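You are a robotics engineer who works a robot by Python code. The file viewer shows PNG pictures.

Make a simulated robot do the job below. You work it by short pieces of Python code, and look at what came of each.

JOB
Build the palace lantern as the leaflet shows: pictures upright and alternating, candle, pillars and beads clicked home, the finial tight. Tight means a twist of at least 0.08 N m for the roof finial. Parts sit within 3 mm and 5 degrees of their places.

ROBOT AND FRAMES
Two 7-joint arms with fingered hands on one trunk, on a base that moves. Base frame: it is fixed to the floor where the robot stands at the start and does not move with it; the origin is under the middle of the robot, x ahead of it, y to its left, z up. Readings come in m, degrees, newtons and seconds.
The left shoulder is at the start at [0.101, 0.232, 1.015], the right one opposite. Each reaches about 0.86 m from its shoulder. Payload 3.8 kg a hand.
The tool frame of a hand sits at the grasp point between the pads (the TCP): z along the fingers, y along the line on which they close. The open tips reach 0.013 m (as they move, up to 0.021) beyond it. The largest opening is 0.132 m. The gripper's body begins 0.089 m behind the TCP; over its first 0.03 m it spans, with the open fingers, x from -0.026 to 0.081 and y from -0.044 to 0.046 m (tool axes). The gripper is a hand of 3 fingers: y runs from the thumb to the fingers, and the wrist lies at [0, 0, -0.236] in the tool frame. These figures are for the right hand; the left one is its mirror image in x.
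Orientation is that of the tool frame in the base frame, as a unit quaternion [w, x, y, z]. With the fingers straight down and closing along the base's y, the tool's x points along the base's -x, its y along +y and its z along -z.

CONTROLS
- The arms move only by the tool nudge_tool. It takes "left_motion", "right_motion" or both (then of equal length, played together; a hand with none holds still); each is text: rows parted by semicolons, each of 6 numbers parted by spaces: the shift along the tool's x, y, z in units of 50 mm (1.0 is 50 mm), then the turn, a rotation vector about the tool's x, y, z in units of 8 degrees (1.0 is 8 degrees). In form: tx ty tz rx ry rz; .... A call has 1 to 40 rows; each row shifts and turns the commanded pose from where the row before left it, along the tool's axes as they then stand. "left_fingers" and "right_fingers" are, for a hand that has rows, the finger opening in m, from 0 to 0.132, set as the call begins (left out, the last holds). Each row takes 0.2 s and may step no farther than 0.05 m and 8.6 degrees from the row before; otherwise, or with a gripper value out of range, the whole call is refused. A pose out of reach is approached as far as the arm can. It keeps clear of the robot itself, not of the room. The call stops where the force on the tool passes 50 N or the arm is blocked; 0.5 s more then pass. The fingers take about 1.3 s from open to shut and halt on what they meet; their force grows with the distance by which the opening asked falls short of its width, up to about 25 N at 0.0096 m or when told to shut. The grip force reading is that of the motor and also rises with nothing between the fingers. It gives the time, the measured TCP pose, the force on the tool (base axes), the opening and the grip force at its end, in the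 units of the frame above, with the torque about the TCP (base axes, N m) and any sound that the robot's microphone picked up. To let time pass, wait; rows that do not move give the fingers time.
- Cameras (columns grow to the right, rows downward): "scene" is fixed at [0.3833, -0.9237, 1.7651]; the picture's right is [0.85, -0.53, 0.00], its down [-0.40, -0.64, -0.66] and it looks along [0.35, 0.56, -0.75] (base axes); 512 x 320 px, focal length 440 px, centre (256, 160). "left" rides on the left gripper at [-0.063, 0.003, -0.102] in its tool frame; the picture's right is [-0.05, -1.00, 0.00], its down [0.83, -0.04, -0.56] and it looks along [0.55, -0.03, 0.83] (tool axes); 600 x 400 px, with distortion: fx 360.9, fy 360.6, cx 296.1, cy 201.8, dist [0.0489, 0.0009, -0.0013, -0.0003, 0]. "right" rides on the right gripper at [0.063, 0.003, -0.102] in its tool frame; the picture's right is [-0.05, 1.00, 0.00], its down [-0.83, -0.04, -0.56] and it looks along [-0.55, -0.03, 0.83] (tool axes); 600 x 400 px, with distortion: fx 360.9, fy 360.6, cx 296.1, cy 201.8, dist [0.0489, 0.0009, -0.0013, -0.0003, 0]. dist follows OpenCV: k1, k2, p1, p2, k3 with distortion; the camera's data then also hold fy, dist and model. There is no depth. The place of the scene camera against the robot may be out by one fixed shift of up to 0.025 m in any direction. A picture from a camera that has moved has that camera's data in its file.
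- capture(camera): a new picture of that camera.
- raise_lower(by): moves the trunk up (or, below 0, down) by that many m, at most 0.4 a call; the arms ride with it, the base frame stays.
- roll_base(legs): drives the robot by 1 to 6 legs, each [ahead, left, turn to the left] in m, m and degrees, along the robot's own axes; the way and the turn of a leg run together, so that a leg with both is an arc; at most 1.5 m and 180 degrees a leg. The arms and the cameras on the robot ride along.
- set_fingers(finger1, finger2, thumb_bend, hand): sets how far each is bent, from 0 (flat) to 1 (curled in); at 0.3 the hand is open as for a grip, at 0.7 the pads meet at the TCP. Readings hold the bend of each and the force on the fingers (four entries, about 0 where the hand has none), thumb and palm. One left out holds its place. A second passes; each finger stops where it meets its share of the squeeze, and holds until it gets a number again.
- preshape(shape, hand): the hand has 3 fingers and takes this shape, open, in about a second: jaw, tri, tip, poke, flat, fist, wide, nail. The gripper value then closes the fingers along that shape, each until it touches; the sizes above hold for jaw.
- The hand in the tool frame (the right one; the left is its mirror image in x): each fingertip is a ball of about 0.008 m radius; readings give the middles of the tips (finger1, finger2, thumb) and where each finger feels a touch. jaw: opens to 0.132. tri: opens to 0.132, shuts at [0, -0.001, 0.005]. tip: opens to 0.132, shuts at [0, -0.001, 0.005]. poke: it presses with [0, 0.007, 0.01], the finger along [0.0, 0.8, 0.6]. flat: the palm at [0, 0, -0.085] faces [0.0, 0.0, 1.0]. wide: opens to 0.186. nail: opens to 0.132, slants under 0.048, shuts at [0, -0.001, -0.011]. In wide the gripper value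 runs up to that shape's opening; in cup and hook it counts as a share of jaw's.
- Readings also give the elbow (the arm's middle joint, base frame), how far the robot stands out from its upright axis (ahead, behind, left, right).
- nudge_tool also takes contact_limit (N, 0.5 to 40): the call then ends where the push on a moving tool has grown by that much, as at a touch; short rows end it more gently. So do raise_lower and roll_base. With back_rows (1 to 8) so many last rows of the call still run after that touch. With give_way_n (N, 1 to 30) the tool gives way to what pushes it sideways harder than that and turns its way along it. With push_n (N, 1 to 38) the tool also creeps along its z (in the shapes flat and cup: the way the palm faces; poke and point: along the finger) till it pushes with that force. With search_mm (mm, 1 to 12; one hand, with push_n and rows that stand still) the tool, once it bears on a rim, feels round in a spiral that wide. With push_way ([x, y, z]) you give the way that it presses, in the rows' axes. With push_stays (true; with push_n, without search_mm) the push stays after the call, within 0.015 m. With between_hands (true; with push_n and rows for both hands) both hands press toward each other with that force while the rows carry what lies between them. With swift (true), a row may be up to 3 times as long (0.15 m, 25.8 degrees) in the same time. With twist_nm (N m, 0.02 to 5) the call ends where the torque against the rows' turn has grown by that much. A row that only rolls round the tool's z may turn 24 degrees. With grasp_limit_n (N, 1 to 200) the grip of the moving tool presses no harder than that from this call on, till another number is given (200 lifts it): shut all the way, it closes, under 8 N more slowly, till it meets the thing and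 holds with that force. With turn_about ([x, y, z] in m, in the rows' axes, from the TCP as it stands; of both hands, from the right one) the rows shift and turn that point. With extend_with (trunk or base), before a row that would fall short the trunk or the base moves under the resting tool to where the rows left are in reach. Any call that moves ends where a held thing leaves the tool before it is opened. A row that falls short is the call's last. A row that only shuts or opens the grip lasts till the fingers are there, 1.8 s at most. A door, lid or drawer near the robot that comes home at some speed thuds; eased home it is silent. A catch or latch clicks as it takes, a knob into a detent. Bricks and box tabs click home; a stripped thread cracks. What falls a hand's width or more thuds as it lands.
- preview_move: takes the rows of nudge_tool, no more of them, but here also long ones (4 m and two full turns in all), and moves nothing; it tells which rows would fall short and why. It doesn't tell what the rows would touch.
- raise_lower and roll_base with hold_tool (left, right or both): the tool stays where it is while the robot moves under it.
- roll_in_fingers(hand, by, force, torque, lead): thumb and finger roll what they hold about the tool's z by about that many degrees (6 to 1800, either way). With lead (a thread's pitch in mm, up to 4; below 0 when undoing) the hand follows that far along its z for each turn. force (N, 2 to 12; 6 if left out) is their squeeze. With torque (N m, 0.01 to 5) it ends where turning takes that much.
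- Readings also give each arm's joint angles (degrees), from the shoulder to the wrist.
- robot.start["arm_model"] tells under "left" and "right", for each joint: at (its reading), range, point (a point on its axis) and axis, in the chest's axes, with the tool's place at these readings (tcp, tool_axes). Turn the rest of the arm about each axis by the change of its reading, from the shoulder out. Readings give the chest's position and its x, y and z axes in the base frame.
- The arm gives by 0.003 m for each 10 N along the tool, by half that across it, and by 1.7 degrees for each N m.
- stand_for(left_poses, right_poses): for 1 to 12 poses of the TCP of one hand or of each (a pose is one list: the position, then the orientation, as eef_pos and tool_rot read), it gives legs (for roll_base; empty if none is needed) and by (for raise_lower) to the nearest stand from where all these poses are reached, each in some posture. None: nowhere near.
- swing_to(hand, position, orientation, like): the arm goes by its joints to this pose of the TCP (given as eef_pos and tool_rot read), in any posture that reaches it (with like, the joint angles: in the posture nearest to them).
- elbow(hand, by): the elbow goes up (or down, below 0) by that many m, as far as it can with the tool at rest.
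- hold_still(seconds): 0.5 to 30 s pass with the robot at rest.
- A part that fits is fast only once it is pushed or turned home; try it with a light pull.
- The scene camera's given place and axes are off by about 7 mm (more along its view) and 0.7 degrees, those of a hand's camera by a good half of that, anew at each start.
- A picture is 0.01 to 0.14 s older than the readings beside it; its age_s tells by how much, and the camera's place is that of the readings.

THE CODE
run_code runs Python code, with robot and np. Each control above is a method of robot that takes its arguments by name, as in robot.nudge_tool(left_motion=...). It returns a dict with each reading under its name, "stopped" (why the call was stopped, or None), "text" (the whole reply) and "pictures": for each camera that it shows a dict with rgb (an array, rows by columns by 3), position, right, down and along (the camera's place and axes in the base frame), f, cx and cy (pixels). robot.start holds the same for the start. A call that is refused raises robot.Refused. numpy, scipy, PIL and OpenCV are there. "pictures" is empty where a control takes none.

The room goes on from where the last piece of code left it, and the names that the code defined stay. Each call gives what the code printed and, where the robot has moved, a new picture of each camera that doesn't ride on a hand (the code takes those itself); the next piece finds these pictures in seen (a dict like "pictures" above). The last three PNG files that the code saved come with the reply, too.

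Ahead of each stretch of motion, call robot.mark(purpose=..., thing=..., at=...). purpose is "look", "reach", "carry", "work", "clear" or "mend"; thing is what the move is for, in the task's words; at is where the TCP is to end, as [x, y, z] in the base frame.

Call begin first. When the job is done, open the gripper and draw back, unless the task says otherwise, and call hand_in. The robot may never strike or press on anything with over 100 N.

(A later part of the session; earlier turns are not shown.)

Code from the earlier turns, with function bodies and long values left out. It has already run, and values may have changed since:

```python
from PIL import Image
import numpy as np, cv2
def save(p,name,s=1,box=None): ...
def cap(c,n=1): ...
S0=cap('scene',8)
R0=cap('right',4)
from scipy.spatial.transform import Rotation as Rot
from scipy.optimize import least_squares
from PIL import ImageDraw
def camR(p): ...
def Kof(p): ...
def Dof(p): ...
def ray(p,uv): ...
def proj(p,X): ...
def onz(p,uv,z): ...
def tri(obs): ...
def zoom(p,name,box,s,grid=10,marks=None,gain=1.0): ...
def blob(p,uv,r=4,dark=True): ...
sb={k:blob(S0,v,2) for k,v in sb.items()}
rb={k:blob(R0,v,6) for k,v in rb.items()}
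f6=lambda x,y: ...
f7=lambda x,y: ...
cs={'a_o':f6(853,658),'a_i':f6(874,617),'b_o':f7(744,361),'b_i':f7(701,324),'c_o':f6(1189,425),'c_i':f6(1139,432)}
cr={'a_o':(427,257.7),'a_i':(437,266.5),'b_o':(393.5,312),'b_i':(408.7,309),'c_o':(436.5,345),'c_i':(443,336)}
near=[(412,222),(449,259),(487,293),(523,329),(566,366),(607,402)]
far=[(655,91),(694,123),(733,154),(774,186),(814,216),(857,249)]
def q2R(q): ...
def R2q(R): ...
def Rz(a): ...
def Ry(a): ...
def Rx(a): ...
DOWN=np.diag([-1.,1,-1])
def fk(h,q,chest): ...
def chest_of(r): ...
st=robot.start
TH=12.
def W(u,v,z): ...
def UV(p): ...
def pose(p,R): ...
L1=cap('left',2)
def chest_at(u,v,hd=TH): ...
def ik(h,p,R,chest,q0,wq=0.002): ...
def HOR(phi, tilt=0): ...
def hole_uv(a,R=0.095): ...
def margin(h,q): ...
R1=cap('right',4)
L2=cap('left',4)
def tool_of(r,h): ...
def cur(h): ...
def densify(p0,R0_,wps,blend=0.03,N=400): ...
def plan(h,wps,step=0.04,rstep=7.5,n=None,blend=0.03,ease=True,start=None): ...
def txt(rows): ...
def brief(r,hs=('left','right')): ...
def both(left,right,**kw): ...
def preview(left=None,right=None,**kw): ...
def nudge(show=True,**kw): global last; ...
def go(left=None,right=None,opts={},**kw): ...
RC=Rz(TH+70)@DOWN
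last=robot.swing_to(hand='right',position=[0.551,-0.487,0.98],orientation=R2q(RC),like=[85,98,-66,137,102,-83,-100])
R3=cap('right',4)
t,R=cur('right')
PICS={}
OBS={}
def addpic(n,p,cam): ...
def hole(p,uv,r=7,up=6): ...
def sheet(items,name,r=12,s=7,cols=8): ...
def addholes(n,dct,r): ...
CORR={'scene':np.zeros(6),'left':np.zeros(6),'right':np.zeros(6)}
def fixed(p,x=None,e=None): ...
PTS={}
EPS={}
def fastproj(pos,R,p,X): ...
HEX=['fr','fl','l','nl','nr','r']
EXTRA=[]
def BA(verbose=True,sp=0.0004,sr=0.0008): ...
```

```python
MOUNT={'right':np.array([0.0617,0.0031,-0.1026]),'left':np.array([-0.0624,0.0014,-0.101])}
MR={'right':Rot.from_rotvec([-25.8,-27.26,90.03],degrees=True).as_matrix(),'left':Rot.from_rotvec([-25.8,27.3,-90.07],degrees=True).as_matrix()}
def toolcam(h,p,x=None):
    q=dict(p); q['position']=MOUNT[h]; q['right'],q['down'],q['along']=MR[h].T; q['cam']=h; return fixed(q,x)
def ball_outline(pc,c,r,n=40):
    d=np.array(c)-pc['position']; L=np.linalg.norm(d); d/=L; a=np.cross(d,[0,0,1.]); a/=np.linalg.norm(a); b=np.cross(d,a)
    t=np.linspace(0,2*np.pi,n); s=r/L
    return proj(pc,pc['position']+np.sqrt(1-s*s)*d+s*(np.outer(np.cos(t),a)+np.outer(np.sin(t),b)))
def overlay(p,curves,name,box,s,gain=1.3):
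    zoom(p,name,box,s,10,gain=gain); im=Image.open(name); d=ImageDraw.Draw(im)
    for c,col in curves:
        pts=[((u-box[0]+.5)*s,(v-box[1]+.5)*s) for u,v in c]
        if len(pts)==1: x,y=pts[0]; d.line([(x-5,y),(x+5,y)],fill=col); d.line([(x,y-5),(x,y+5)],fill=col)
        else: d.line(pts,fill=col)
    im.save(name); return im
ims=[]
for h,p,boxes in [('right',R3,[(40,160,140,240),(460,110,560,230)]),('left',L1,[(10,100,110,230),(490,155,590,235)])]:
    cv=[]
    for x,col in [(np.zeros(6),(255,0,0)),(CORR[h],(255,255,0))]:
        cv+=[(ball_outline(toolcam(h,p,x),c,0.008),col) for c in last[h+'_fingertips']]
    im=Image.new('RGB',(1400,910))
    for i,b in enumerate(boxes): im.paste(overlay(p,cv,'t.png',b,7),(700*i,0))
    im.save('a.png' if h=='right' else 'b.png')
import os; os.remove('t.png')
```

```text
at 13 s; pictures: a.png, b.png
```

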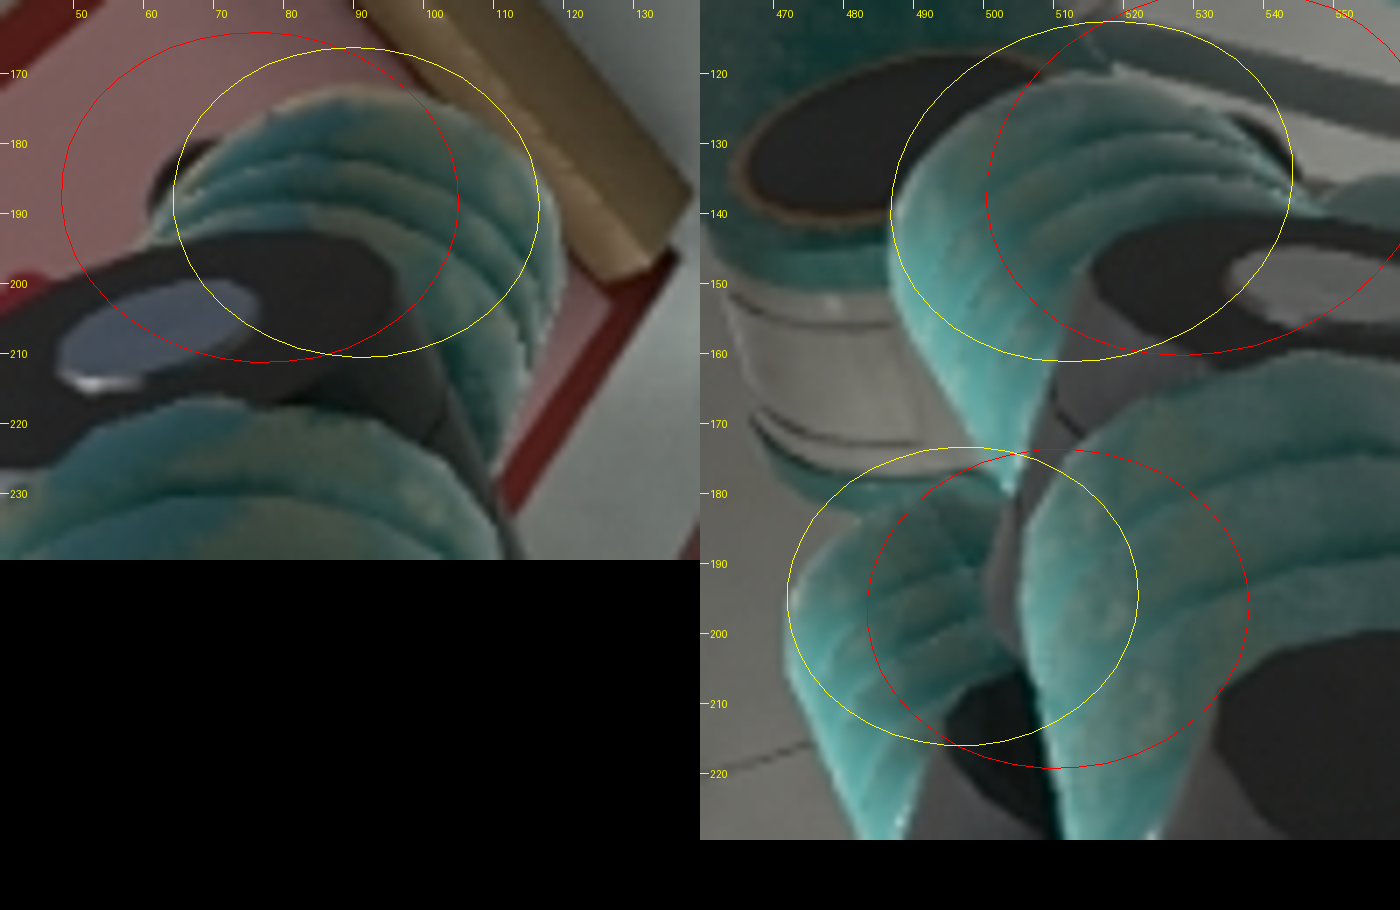

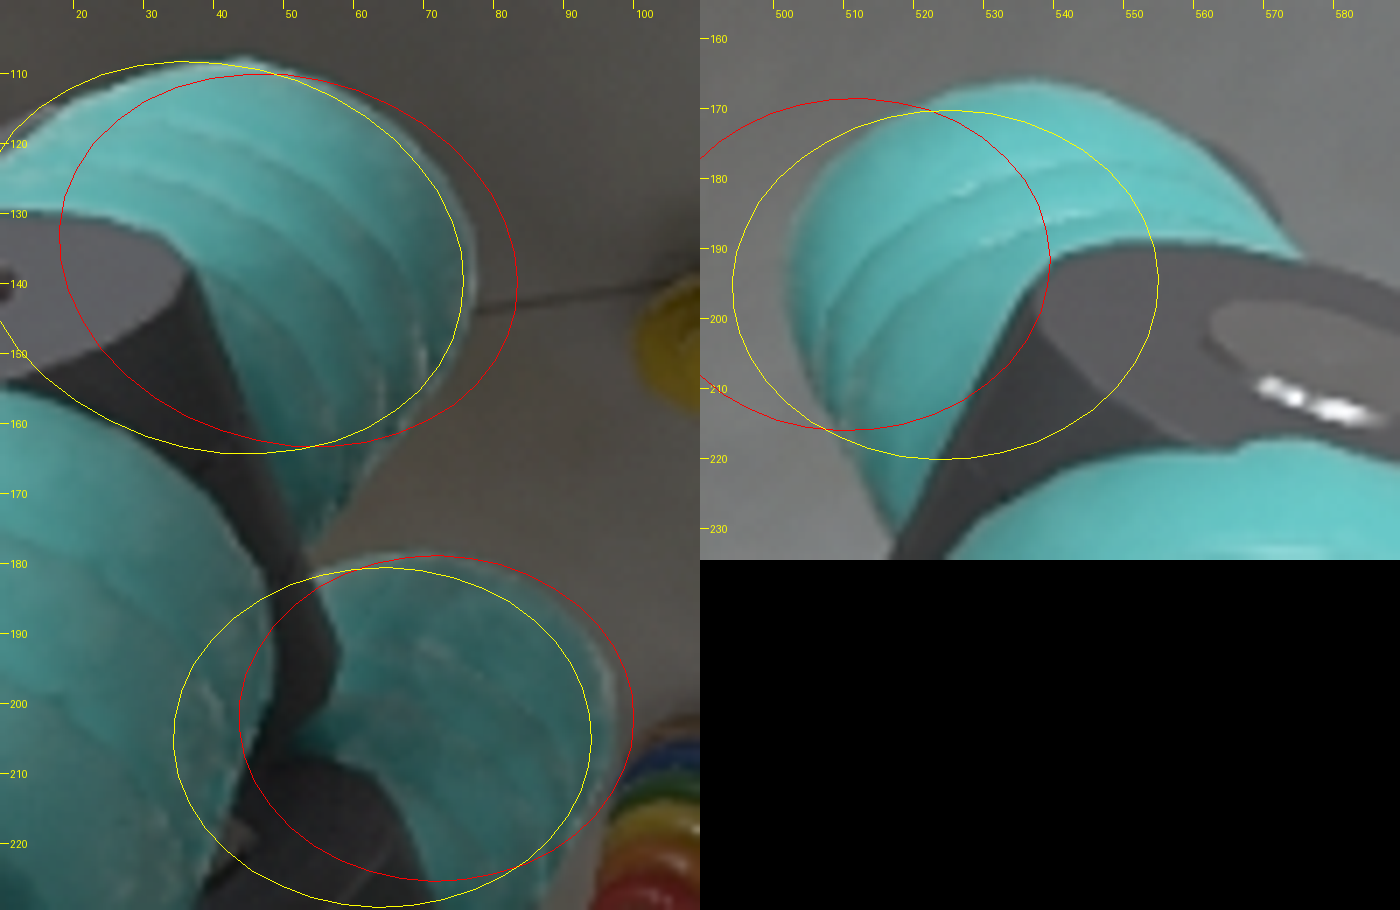

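```python
SIL={'right':{2:[(91.6,171.4),(106.6,175.9),(116.6,184.5),(119.9,193.8),(79.5,174.5)],0:[(517.4,119.9),(502.4,123.1),(490.2,133.1),(486.2,145.2)],1:[(472.4,197.4),(478.1,187.4),(471.6,203.8)]},
'left':{0:[(43.8,107.4),(59.5,113.1),(72.4,124.5),(77.5,138.1),(30.9,109.8)],1:[(69.5,178.1),(83.8,182.4),(93.8,190.9),(97.4,200.9)],2:[(537.4,165.6),(520.9,169.5),(508.1,178.8),(501.9,191.6),(550.9,169.2)]}}
SR={}
for h in SIL:
    ds=[];cs_=[]
    for j,l in SIL[h].items():
        for uv in l:
            n=cv2.undistortPoints(np.array([[uv]],float),Kof(R3),Dof(R3))[0,0]; d=np.r_[n,1]; ds.append(d/np.linalg.norm(d)); cs_.append(st[h+'_fingertips'][j])
    SR[h]=(np.array(ds),np.array(cs_))
def silres(C,X=None,ki=None):
    out=[]
    for i,h in ((1,'left'),(2,'right')):
        o=MOUNT[h]+MR[h]@C[i,:3]; R=MR[h]@Rot.from_rotvec(C[i,3:]).as_matrix(); d=SR[h][0]@R.T
        out.append((np.linalg.norm(np.cross(SR[h][1]-o,d),axis=1)-0.008)/0.0006)
    return np.concatenate(out)
EXTRA[:]=[silres]
BA(2)
print((silres(np.array([CORR[c] for c in('scene','left','right')]))*0.6).round(1))
```

```text
scene [ 6.8 -7.2 -6.9] [ 0.15  0.28 -0.06] sd [4.4 5.2 3.4] [0.24 0.22 0.16]
left [-2.7 -0.1  6.7] [0.15 0.05 0.06] sd [0.5 0.5 0.5] [0.17 0.14 0.12]
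right [-0.9 -2.6 -8.5] [-0.5   0.23  0.32] sd [0.4 0.3 0.5] [0.08 0.09 0.09]
{'S0': (0.1, 0.2, [0.0, -0.0, -0.0]), 'R0': (0.09, 0.2, [0.1, -0.1, -0.1]), 'R1': (0.16, 0.3, [-0.4, 0.2, 0.4]), 'R3': (0.21, 1.2, [0.6, 0.4, -0.0]), 'L2': (0.2, 0.6, [0.2, -0.1, -0.0])}
c [ 0.5328 -0.1613  0.8215] [ 0.4877 -0.2686] [0.7 0.7 0.9]
nl [ 0.4377 -0.1305  0.8215] [ 0.401  -0.2187] [0.7 0.8 0.9]
nr [ 0.4586 -0.2283  0.8215] [ 0.4011 -0.3187] [0.6 0.6 0.9]
r [ 0.5537 -0.2591  0.8215] [ 0.4878 -0.3686] [0.6 0.5 0.9]
fr [ 0.628  -0.1921  0.8215] [ 0.5743 -0.3185] [0.7 0.7 0.9]
fl [ 0.6071 -0.0943  0.8215] [ 0.5742 -0.2185] [0.8 0.8 0.9]
l [ 0.512  -0.0635  0.8215] [ 0.4876 -0.1686] [0.8 0.9 0.9]
a_o [ 0.6722 -0.1993  0.8135] [ 0.6161 -0.3347] [0.8 0.9 1.1]
a_i [ 0.6909 -0.1827  0.8135] [ 0.6378 -0.3224] [0.9 1.  1.1]
b_o [ 0.791  -0.2379  0.8134] [ 0.7243 -0.3972] [1.3 1.  1.1]
b_i [ 0.7858 -0.2133  0.8135] [ 0.7243 -0.3721] [1.3 1.  1.1]
c_o [ 0.8835 -0.1541  0.8134] [ 0.8322 -0.3344] [1.6 1.2 1.2]
c_i [ 0.86   -0.1464  0.8135] [ 0.8108 -0.322 ] [1.6 1.2 1.2]
f_i [ 0.67   -0.0846  0.8135] [ 0.6378 -0.222 ] [1.  1.5 1.1]
f_o [ 0.6462 -0.0769  0.8134] [ 0.6161 -0.2095] [1.  1.5 1.1]
ctop [ 0.5611 -0.488   0.8655] [ 0.4473 -0.5939] [0.5 0.5 1. ]
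bn1 [ 0.504  -0.3415  0.8287] [ 0.422  -0.4388] [0.6 0.5 0.8]
bn2 [ 0.5144 -0.3906  0.8287] [ 0.4219 -0.489 ] [0.5 0.5 0.8]
bn3 [ 0.5249 -0.4393  0.8288] [ 0.422  -0.5389] [0.5 0.5 0.9]
bf1 [ 0.5524 -0.3311  0.8289] [ 0.4715 -0.4387] [0.5 0.5 0.8]
bf2 [ 0.5632 -0.3801  0.829 ] [ 0.4719 -0.4889] [0.5 0.5 0.8]
bf3 [ 0.5737 -0.4289  0.8289] [ 0.472  -0.5388] [0.5 0.5 0.8]
fin [ 0.6561 -0.4607  0.8386] [ 0.546 -0.587] [0.7 0.6 1.2]
flame [ 0.5607 -0.4873  0.893 ] [ 0.4472 -0.5933] [0.5 0.5 0.9]
[-0.4 -0.6 -0.6 -0.3 -0.8  0.4  0.3  0.4  0.3  0.7  0.  -0.3 -0.2  0.8  0.1 -0.1  0.4  0.7 -0.1 -0.6 -0.3  0.1  0.3  0.  -0.4  0.4]
at 13 s; pictures: none, as the robot has not moved
```

```python
SF=fixed(S0)
for a,b in zip(near,far):
    A=onz(SF,f6(*a),0.812);B=onz(SF,f6(*b),0.812);print(UV(A),UV(B),np.linalg.norm(A-B))
print('mat z from panel foot',tri([(SF,f7(770,690)),(fixed(R0),(312.7,276))]),tri([(fixed(R3),(152,216)),(fixed(R0),(254,288))]) )
RP=Rz(TH)@DOWN
for u in (0.74,0.77):
  for v in (0.07,-0.11):
    preview(left=[(W(u,v,0.95),RP),(W(u,v,0.815),RP)])
preview(right=[([0.561,-0.4878,0.93],RC),([0.561,-0.4878,0.85],RC),([0.561,-0.4878,0.92],RC),([0.5328,-0.1613,0.92],RC),([0.5328,-0.1613,0.865],RC)])
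```

```text
[0.6357 0.0665 0.812 ] [0.7972 0.0654 0.812 ] 0.16148562627501073
[0.6337 0.0278 0.812 ] [0.7962 0.0274 0.812 ] 0.16251286907881565
[ 0.6333 -0.0083  0.812 ] [ 0.7957 -0.0089  0.812 ] 0.16235111207678166
[ 0.6314 -0.0441  0.812 ] [ 0.7954 -0.0459  0.812 ] 0.16408843142437082
[ 0.6316 -0.082   0.812 ] [ 0.7959 -0.0803  0.812 ] 0.16422691605500792
[ 0.6316 -0.1177  0.812 ] [ 0.7959 -0.1169  0.812 ] 0.16432310517189616
mat z from panel foot (array([ 0.7237, -0.3682,  0.7919]), [1.3, 1.3]) (array([ 0.6485, -0.4419,  0.8941]), [10.8, 10.8])
17 rows: every row is in reach
left fingertips at the last pose, as now bent (base frame): [[0.705, 0.297, 0.811], [0.682, 0.292, 0.811], [0.725, 0.149, 0.812]]
14 rows: every row is in reach
left fingertips at the last pose, as now bent (base frame): [[0.743, 0.121, 0.811], [0.719, 0.116, 0.811], [0.762, -0.027, 0.812]]
18 rows: every row is in reach
left fingertips at the last pose, as now bent (base frame): [[0.734, 0.303, 0.81], [0.711, 0.298, 0.81], [0.754, 0.155, 0.811]]
15 rows: every row is in reach
left fingertips at the last pose, as now bent (base frame): [[0.772, 0.128, 0.811], [0.749, 0.123, 0.81], [0.792, -0.021, 0.811]]
15 rows: right hand would fall short: row 9, 10, 11, 12, 13, 14, 15 (row 9: the arm would meet the other arm; short by 0.025 m and 0.0 degrees; the last pose is in reach with the trunk moved by -0.15 m; with extend_with the robot looks for a place from which the rows are in reach)
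right fingertips at the last pose, as now bent (base frame): [[0.457, -0.163, 0.859], [0.46, -0.139, 0.859], [0.606, -0.172, 0.86]]
at 13 s; pictures: scene
```

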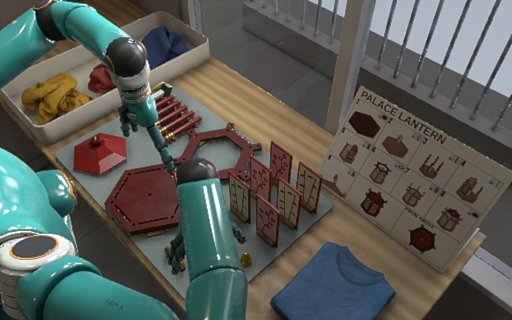

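```python
cx=(PTS['ctop']+PTS['flame'])/2
gp=np.array([cx[0],cx[1],0.850])
robot.mark(purpose='reach',thing='candle',at=gp.tolist())
go(left=[(W(0.765,-0.10,0.96),RP)],right=[(gp+[0,0,0.06],RC),(gp,RC)],opts=dict(right_fingers=0.058))
R4=cap('right',4); L3=cap('left',4); save(R4,'a.png',2); save(L3,'b.png',2)
```

```text
left p [0.7667 0.0624 0.9596] uv [ 0.7629 -0.0984] F [0.0, -1.0, 0.1] T [0.0, 0.0, 0.0] open 0.132 g 0.1 q [102  40 -72  45 -89  93 -63] elb [0.486 0.013 1.186]
right p [ 0.5592 -0.4878  0.8505] uv [ 0.4456 -0.5934] F [1.1, 0.2, 0.1] T [0.03, -0.04, 0.01] open 0.0581 g 0.0 q [ 70  91 -71 135  81 -72 -97] elb [ 0.291 -0.831  1.182]
  >> left joints allow a turn about the tool's z of: [110.0, -230.0] | right joints allow a turn about the tool's z of: [270.0, -70.0]
   11 rows; err mm [-2.4  1.2 -0.4] deg [-0.1  0.2  0.1]
   11 rows; err mm [-1.7 -0.2  0.5] deg [-0.2  0.2 -0.2]
at 16 s; pictures: scene, a.png, b.png
```

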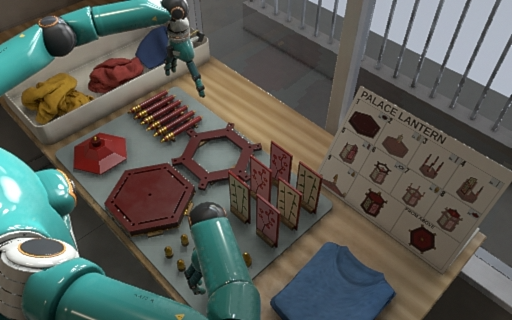

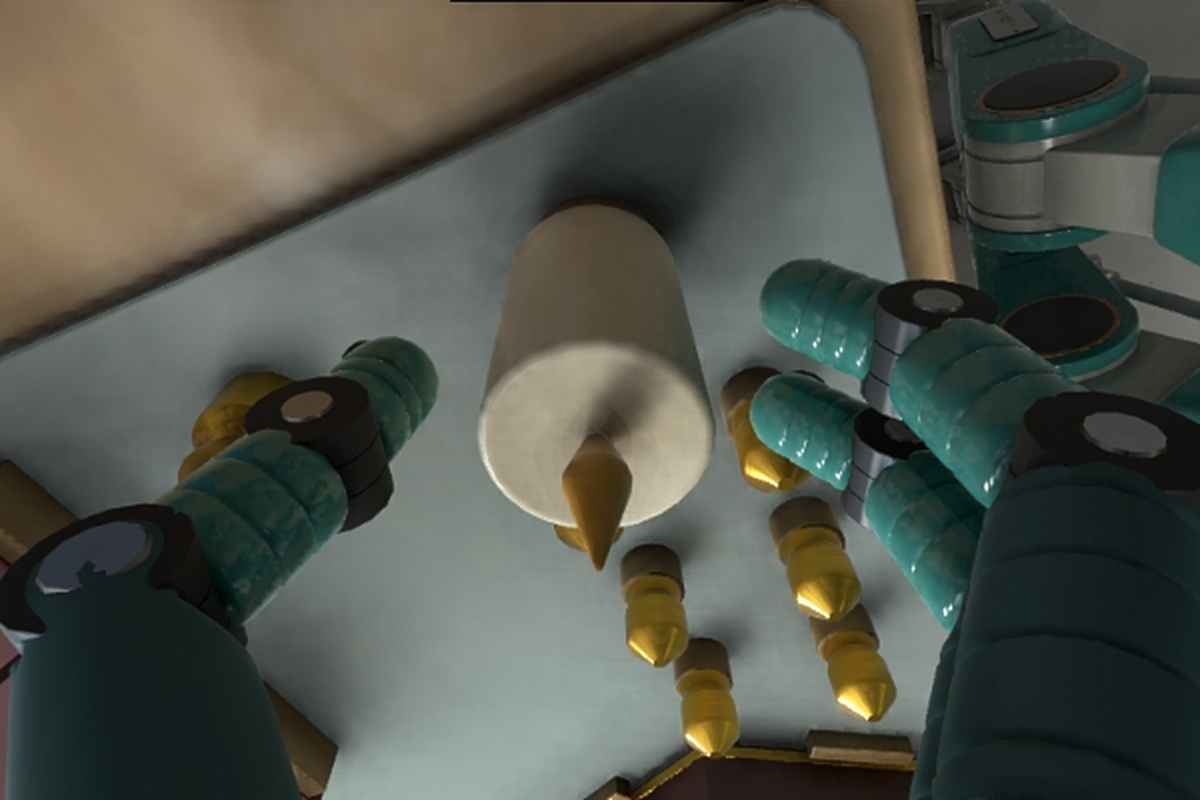

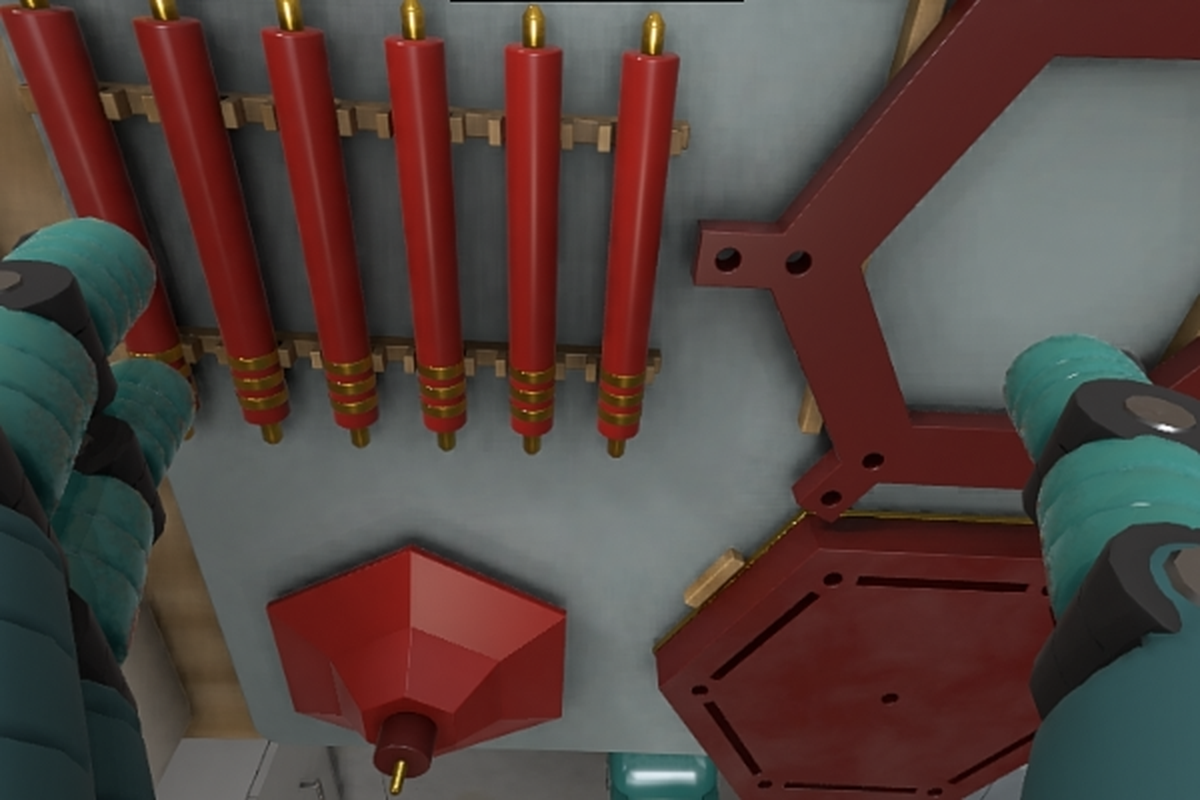

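```python
addpic('R4',R4,'right'); addpic('L3',L3,'left')
addholes('L3',{'e_o':(363.7,129.3),'e_i':(399,130.7),'f_i':(436.3,230),'f_o':(415,248.7)},10)
addholes('L3',{'fl':(416.3,289.3),'l':(349.7,344.7),'c':(444.7,349),'nl':(382.3,392),'nr':(467.3,395.5)},6)
sheet([(L3,uv,k) for k,uv in OBS['L3'].items()],'a.png')
zoom(R4,'b.png',(230,90,460,390),4)
zoom(L3,'c.png',(170,0,370,240),5)
```

```text
at 16 s; pictures: a.png, b.png, c.png
```

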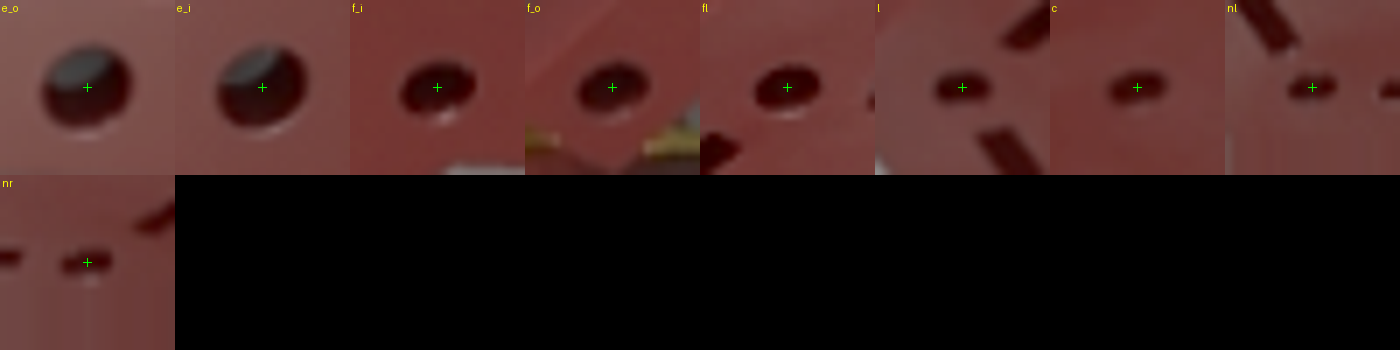

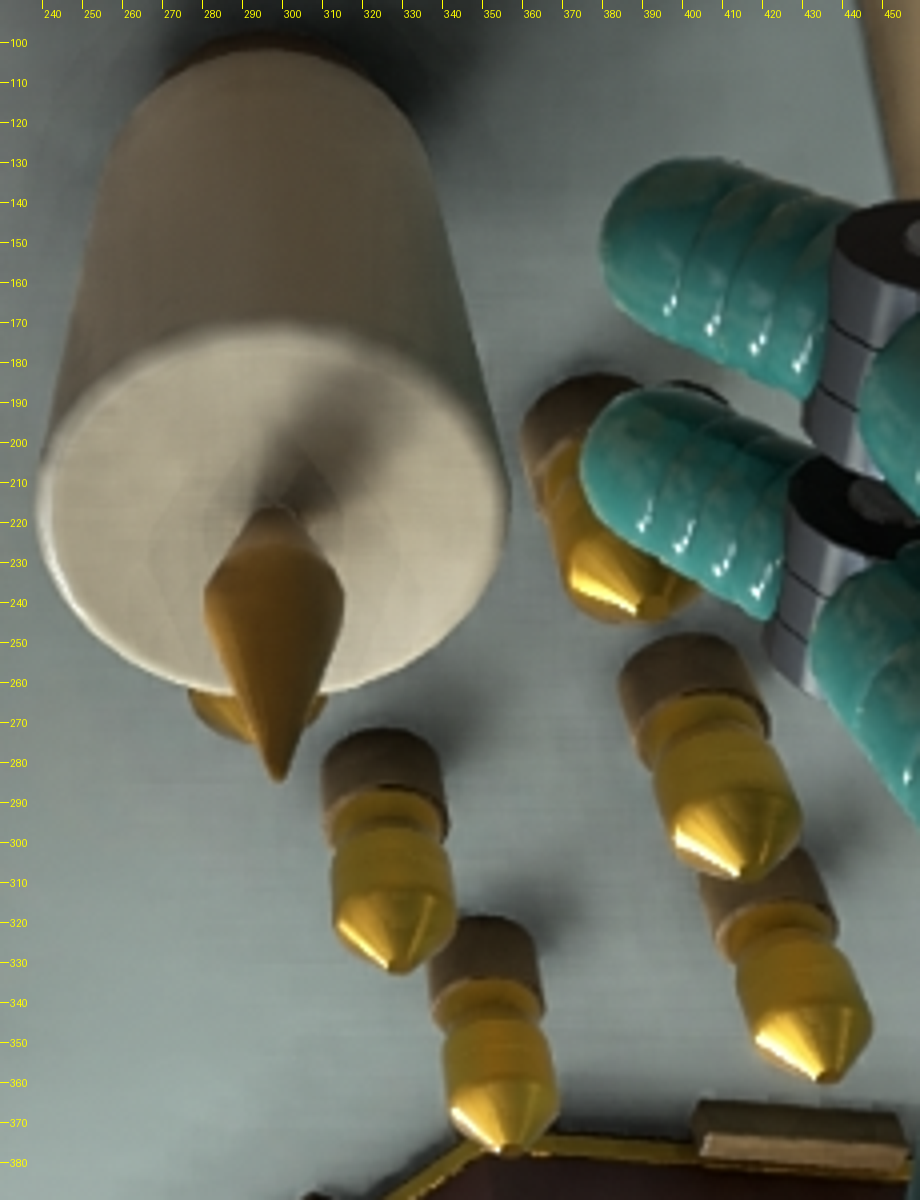

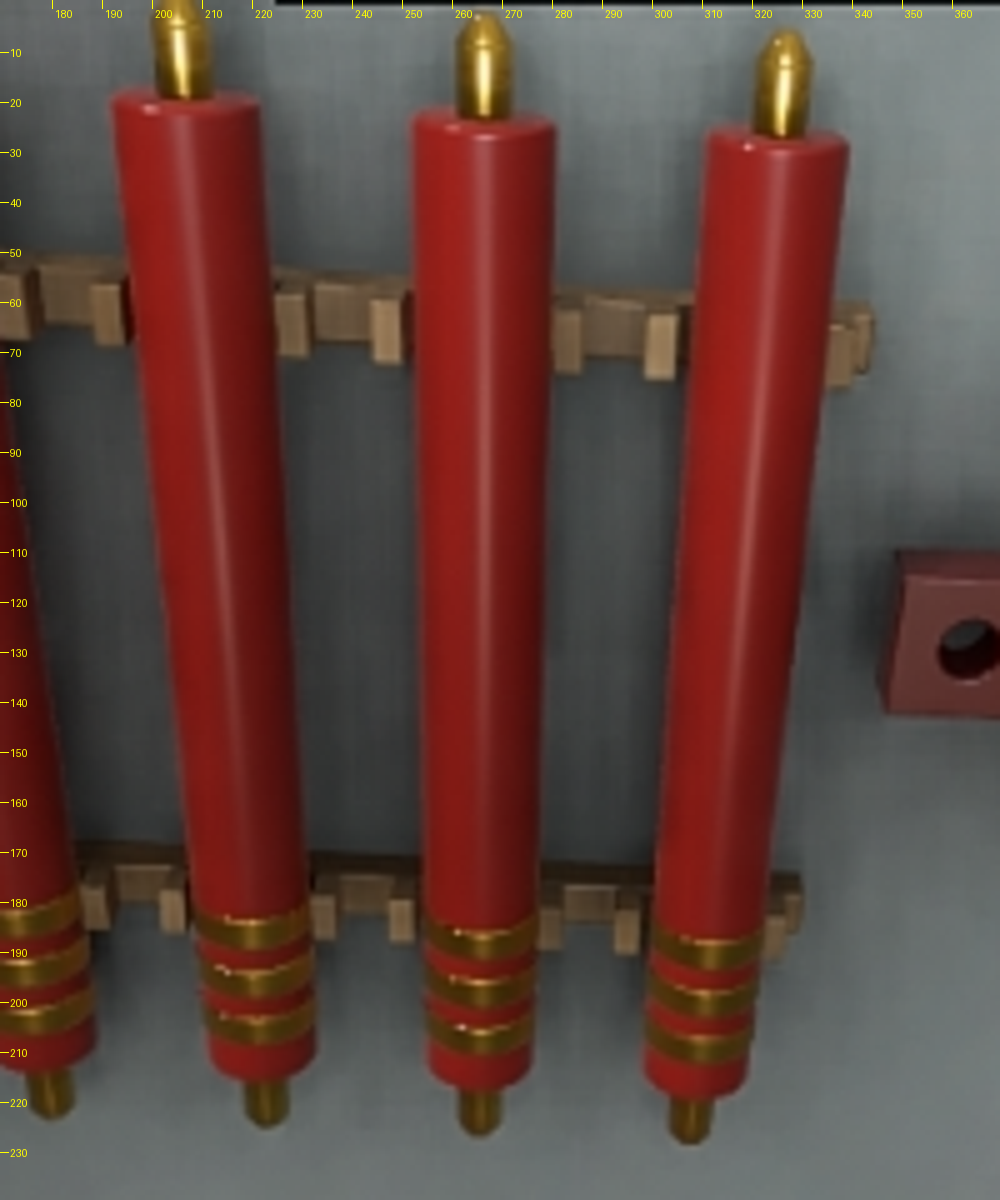

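```python
OBS['R4'].update(flame=(299.0,284.0),bf2=(328.8,331.5),bf1=(356.5,377.3),bn2=(416,308.5),bn1=(436,359))
BA(2)
def F(n): return fixed(PICS[n],e=EPS.get(n))
SF=F('S0')
for i,(a,b) in enumerate([((326.9,6.1),(307.5,228.1)),((266.3,2.3),(265.3,226.5))]):
    A,e1=tri([(F('L3'),a),(SF,f6(*far[5-i]))]); B,e2=tri([(F('L3'),b),(SF,f6(*near[5-i]))]); print(UV(A),e1,UV(B),e2)
t,R=cur('right'); print('candle in tool',R.T@(PTS['flame']-t),R.T@(PTS['ctop']-t))
print('cam in tool',R.T@(R4['position']-t)); t,R=cur('left'); print(R.T@(L3['position']-t))
print(last['right_fingertips'])
```

```text
scene [ 7.7 -6.6 -6.8] [ 0.18  0.25 -0.06] sd [4.2 5.  3.1] [0.22 0.2  0.15]
left [-2.5  0.   6.8] [0.24 0.01 0.02] sd [0.5 0.3 0.5] [0.1  0.11 0.08]
right [-1.  -2.6 -8.5] [-0.51  0.26  0.3 ] sd [0.4 0.3 0.4] [0.07 0.07 0.07]
{'S0': (0.1, 0.2, [0.0, -0.0, -0.0]), 'R0': (0.15, 0.7, [0.2, -0.2, 0.0]), 'R1': (0.16, 0.3, [-0.5, 0.3, 0.5]), 'R3': (0.26, 1.4, [0.4, 0.2, -0.1]), 'L2': (0.19, 0.5, [0.3, -0.0, -0.1]), 'R4': (0.18, 0.4, [0.3, 0.2, -0.1]), 'L3': (0.07, 0.1, [-0.0, -0.1, 0.1])}
c [ 0.533  -0.161   0.8214] [ 0.4879 -0.2683] [0.4 0.4 0.6]
nl [ 0.4378 -0.1303  0.8213] [ 0.4011 -0.2184] [0.5 0.5 0.6]
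nr [ 0.4587 -0.2281  0.8214] [ 0.4013 -0.3185] [0.4 0.4 0.6]
r [ 0.5539 -0.2589  0.8214] [ 0.488  -0.3684] [0.4 0.4 0.6]
fr [ 0.6282 -0.1918  0.8214] [ 0.5746 -0.3182] [0.4 0.4 0.6]
fl [ 0.6072 -0.094   0.8214] [ 0.5744 -0.2182] [0.5 0.5 0.6]
l [ 0.512  -0.0632  0.8214] [ 0.4877 -0.1683] [0.5 0.5 0.6]
a_o [ 0.6724 -0.1991  0.8135] [ 0.6163 -0.3346] [0.5 0.6 0.7]
a_i [ 0.691  -0.1825  0.8135] [ 0.638  -0.3222] [0.6 0.7 0.7]
b_o [ 0.7911 -0.2377  0.8135] [ 0.7244 -0.397 ] [1.  0.8 0.7]
b_i [ 0.7859 -0.2131  0.8135] [ 0.7244 -0.3719] [1.  0.8 0.7]
c_o [ 0.8836 -0.1539  0.8135] [ 0.8323 -0.3342] [1.2 0.9 0.7]
c_i [ 0.8601 -0.1461  0.8135] [ 0.8109 -0.3218] [1.1 0.9 0.7]
e_o [0.739  0.0068 0.8135] [ 0.7243 -0.147 ] [0.5 0.5 0.7]
f_i [ 0.6702 -0.0847  0.8135] [ 0.6379 -0.2222] [0.5 0.5 0.6]
f_o [ 0.6463 -0.0769  0.8135] [ 0.6162 -0.2096] [0.5 0.5 0.7]
ctop [ 0.5613 -0.4879  0.8651] [ 0.4476 -0.5939] [0.4 0.4 0.8]
bn1 [ 0.504  -0.3413  0.8285] [ 0.422  -0.4387] [0.4 0.4 0.5]
bn2 [ 0.5147 -0.3903  0.8286] [ 0.4223 -0.4888] [0.4 0.4 0.5]
bn3 [ 0.5251 -0.4392  0.8285] [ 0.4223 -0.5388] [0.4 0.4 0.6]
bf1 [ 0.5528 -0.331   0.8286] [ 0.4719 -0.4387] [0.4 0.4 0.5]
bf2 [ 0.5635 -0.38    0.8287] [ 0.4722 -0.4888] [0.4 0.4 0.5]
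bf3 [ 0.574  -0.4287  0.8287] [ 0.4723 -0.5387] [0.4 0.4 0.6]
fin [ 0.6565 -0.4606  0.8382] [ 0.5464 -0.587 ] [0.5 0.5 1. ]
flame [ 0.561  -0.4872  0.8917] [ 0.4475 -0.5932] [0.4 0.4 0.6]
[ 0.7982 -0.1134  0.8086] [0.0, 0.0] [ 0.6321 -0.1147  0.8103] [1.1, 1.1]
[ 0.7981 -0.0772  0.809 ] [0.2, 0.2] [ 0.6322 -0.0787  0.8104] [1.3, 1.3]
candle in tool [-0.0008 -0.0016 -0.0412] [-0.0002 -0.0021 -0.0146]
cam in tool [ 0.0635  0.0014 -0.1014]
[-0.062   0.0026 -0.1024]
[[0.0115, 0.0373, 0.0052], [-0.012, 0.037, 0.004], [0.0003, -0.0381, 0.0049]]
at 16 s; pictures: none, as the robot has not moved
```

```python
Z6='0 0 0 0 0 0'
def still(n): return '; '.join([Z6]*n)
nudge(right_motion='0 -0.05 0 0 0 0; '+still(3),right_fingers=0.0)
print(last['right_fingertips'],last['right_finger forces'])
R5=cap('right',4); save(R5,'a.png',2)
print(last['text'])
```

```text
right p [ 0.5611 -0.4885  0.8508] uv [ 0.4473 -0.5945] F [-0.6, -0.1, 0.7] T [0.05, 0.0, 0.01] open 0.031 g 12.7 q [ 70  91 -71 134  82 -72 -97] elb [ 0.295 -0.83   1.185]
  >> right joints allow a turn about the tool's z of: [270.0, -70.0]
[[0.0115, 0.0235, 0.0051], [-0.0116, 0.0242, 0.0048], [0.0003, -0.0253, 0.0038]] [1.1, 1.3, 0.0, 0.0, 2.1, 0.1]
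time_s: 17.0
left_eef_pos: [0.7667, 0.0622, 0.9598]
left_tool_rot: [-0.001, -0.105, 0.994, 0.0]
left_contact_force: [-0.4, 0.7, 0.1]
left_mean force: [-0.03, 0.3, -0.01]
left_wrist_torque: [-0.06, 0.02, 0.01]
left_opening: 0.132
left_grasp_force: 0.0
left_shape: jaw
left_bend: [0.3, 0.3, 0.3]
left_finger forces: [0.0, 0.0, 0.0, 0.1, 0.1, 0.0]
left_fingertips: [[-0.0121, 0.0736, 0.0045], [0.012, 0.0744, 0.0045], [-0.0003, -0.0743, 0.0037]]
left_joint angles: [102.2, 39.8, -72.1, 45.6, -88.8, 92.8, -62.4]
left_elbow: [0.4728, 0.1138, 1.1859]
right_eef_pos: [0.5611, -0.4885, 0.8508]
right_tool_rot: [-0.002, -0.655, 0.756, 0.0]
right_contact_force: [-0.6, -0.1, 0.7]
right_mean force: [0.18, -0.08, 0.01]
right_wrist_torque: [0.05, 0.0, 0.01]
right_opening: 0.031
right_grasp_force: 12.7
right_shape: jaw
right_bend: [0.6, 0.6, 0.61]
right_finger forces: [1.1, 1.3, 0.0, 0.0, 2.1, 0.1]
right_fingertips: [[0.0115, 0.0235, 0.0051], [-0.0116, 0.0242, 0.0048], [0.0003, -0.0253, 0.0038]]
right_touch: [[0.008, 0.0187, 0.005], [-0.0093, 0.0186, 0.0049], [-0.0017, -0.0165, 0.0042]]
right_joint angles: [70.5, 90.8, -70.7, 134.3, 81.5, -72.0, -97.2]
right_elbow: [0.4608, -0.7509, 1.1853]
right joints allow a turn about the tool's z of: [270.0, -70.0]
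trunk travel left (down, up): [-0.45, 0.032]
robot x, y, heading: [0.1747, -0.2653, 12.2]
stands out: [0.734, 0.28, 0.372, 0.608]
chest position: [0.185, -0.2617, 1.1541]
chest axes: [[0.9426, 0.2019, -0.2658], [-0.2094, 0.9778, 0.0], [0.2599, 0.0557, 0.964]]
at 17 s; pictures: scene, a.png
```

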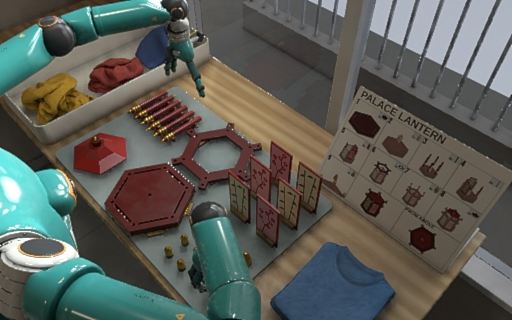

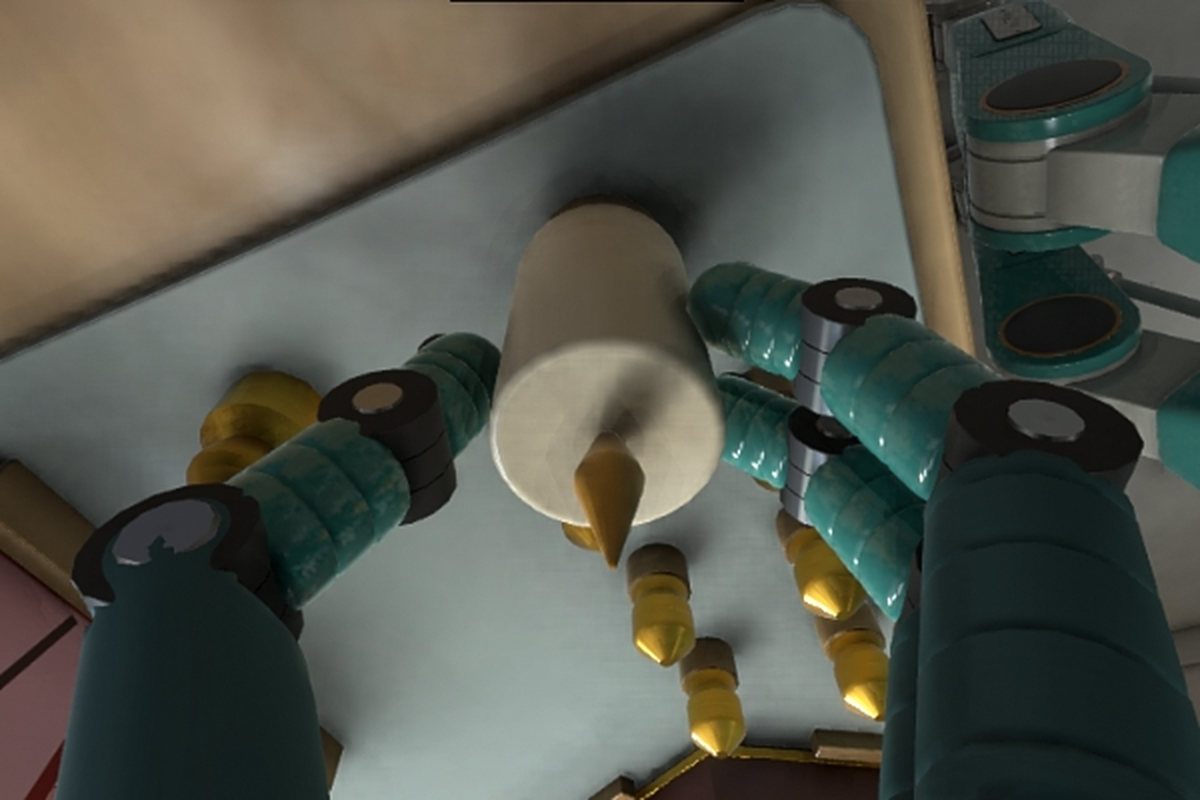

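```python
p,R=cur('right'); C=PTS['c']
hov=np.array([C[0],C[1],0.892])
robot.mark(purpose='carry',thing='candle',at=[C[0],C[1],0.867])
rows=plan('right',[(p+[0,0,0.016],RC)],step=0.008,ease=False)+plan('right',[(p+[0,0,0.07],RC),(hov+[0,0,0.03],RC),(hov,RC)],start=(p+[0,0,0.016],RC),blend=0.025)
nudge(right_motion=txt(rows))
print(last['right_fingertips'],last['right_finger forces'])
R6=cap('right',4); save(R6,'a.png',2); L4=cap('left',4); save(L4,'b.png',2)
```

```text
right p [ 0.5331 -0.1617  0.8916] uv [ 0.4878 -0.269 ] F [0.2, -0.7, -1.1] T [0.0, 0.02, -0.03] open 0.0313 g 22.5 q [ 95  31 -73 108  84 -90 -64] elb [ 0.491 -0.566  1.132]
  >> right joints allow a turn about the tool's z of: [240.0, -100.0]
[[0.0115, 0.0231, 0.0053], [-0.0116, 0.023, 0.0045], [-0.0001, -0.0223, 0.0028]] [9.5, 10.1, 0.0, 0.0, 19.3, 0.1]
at 20 s; pictures: scene, a.png, b.png
```

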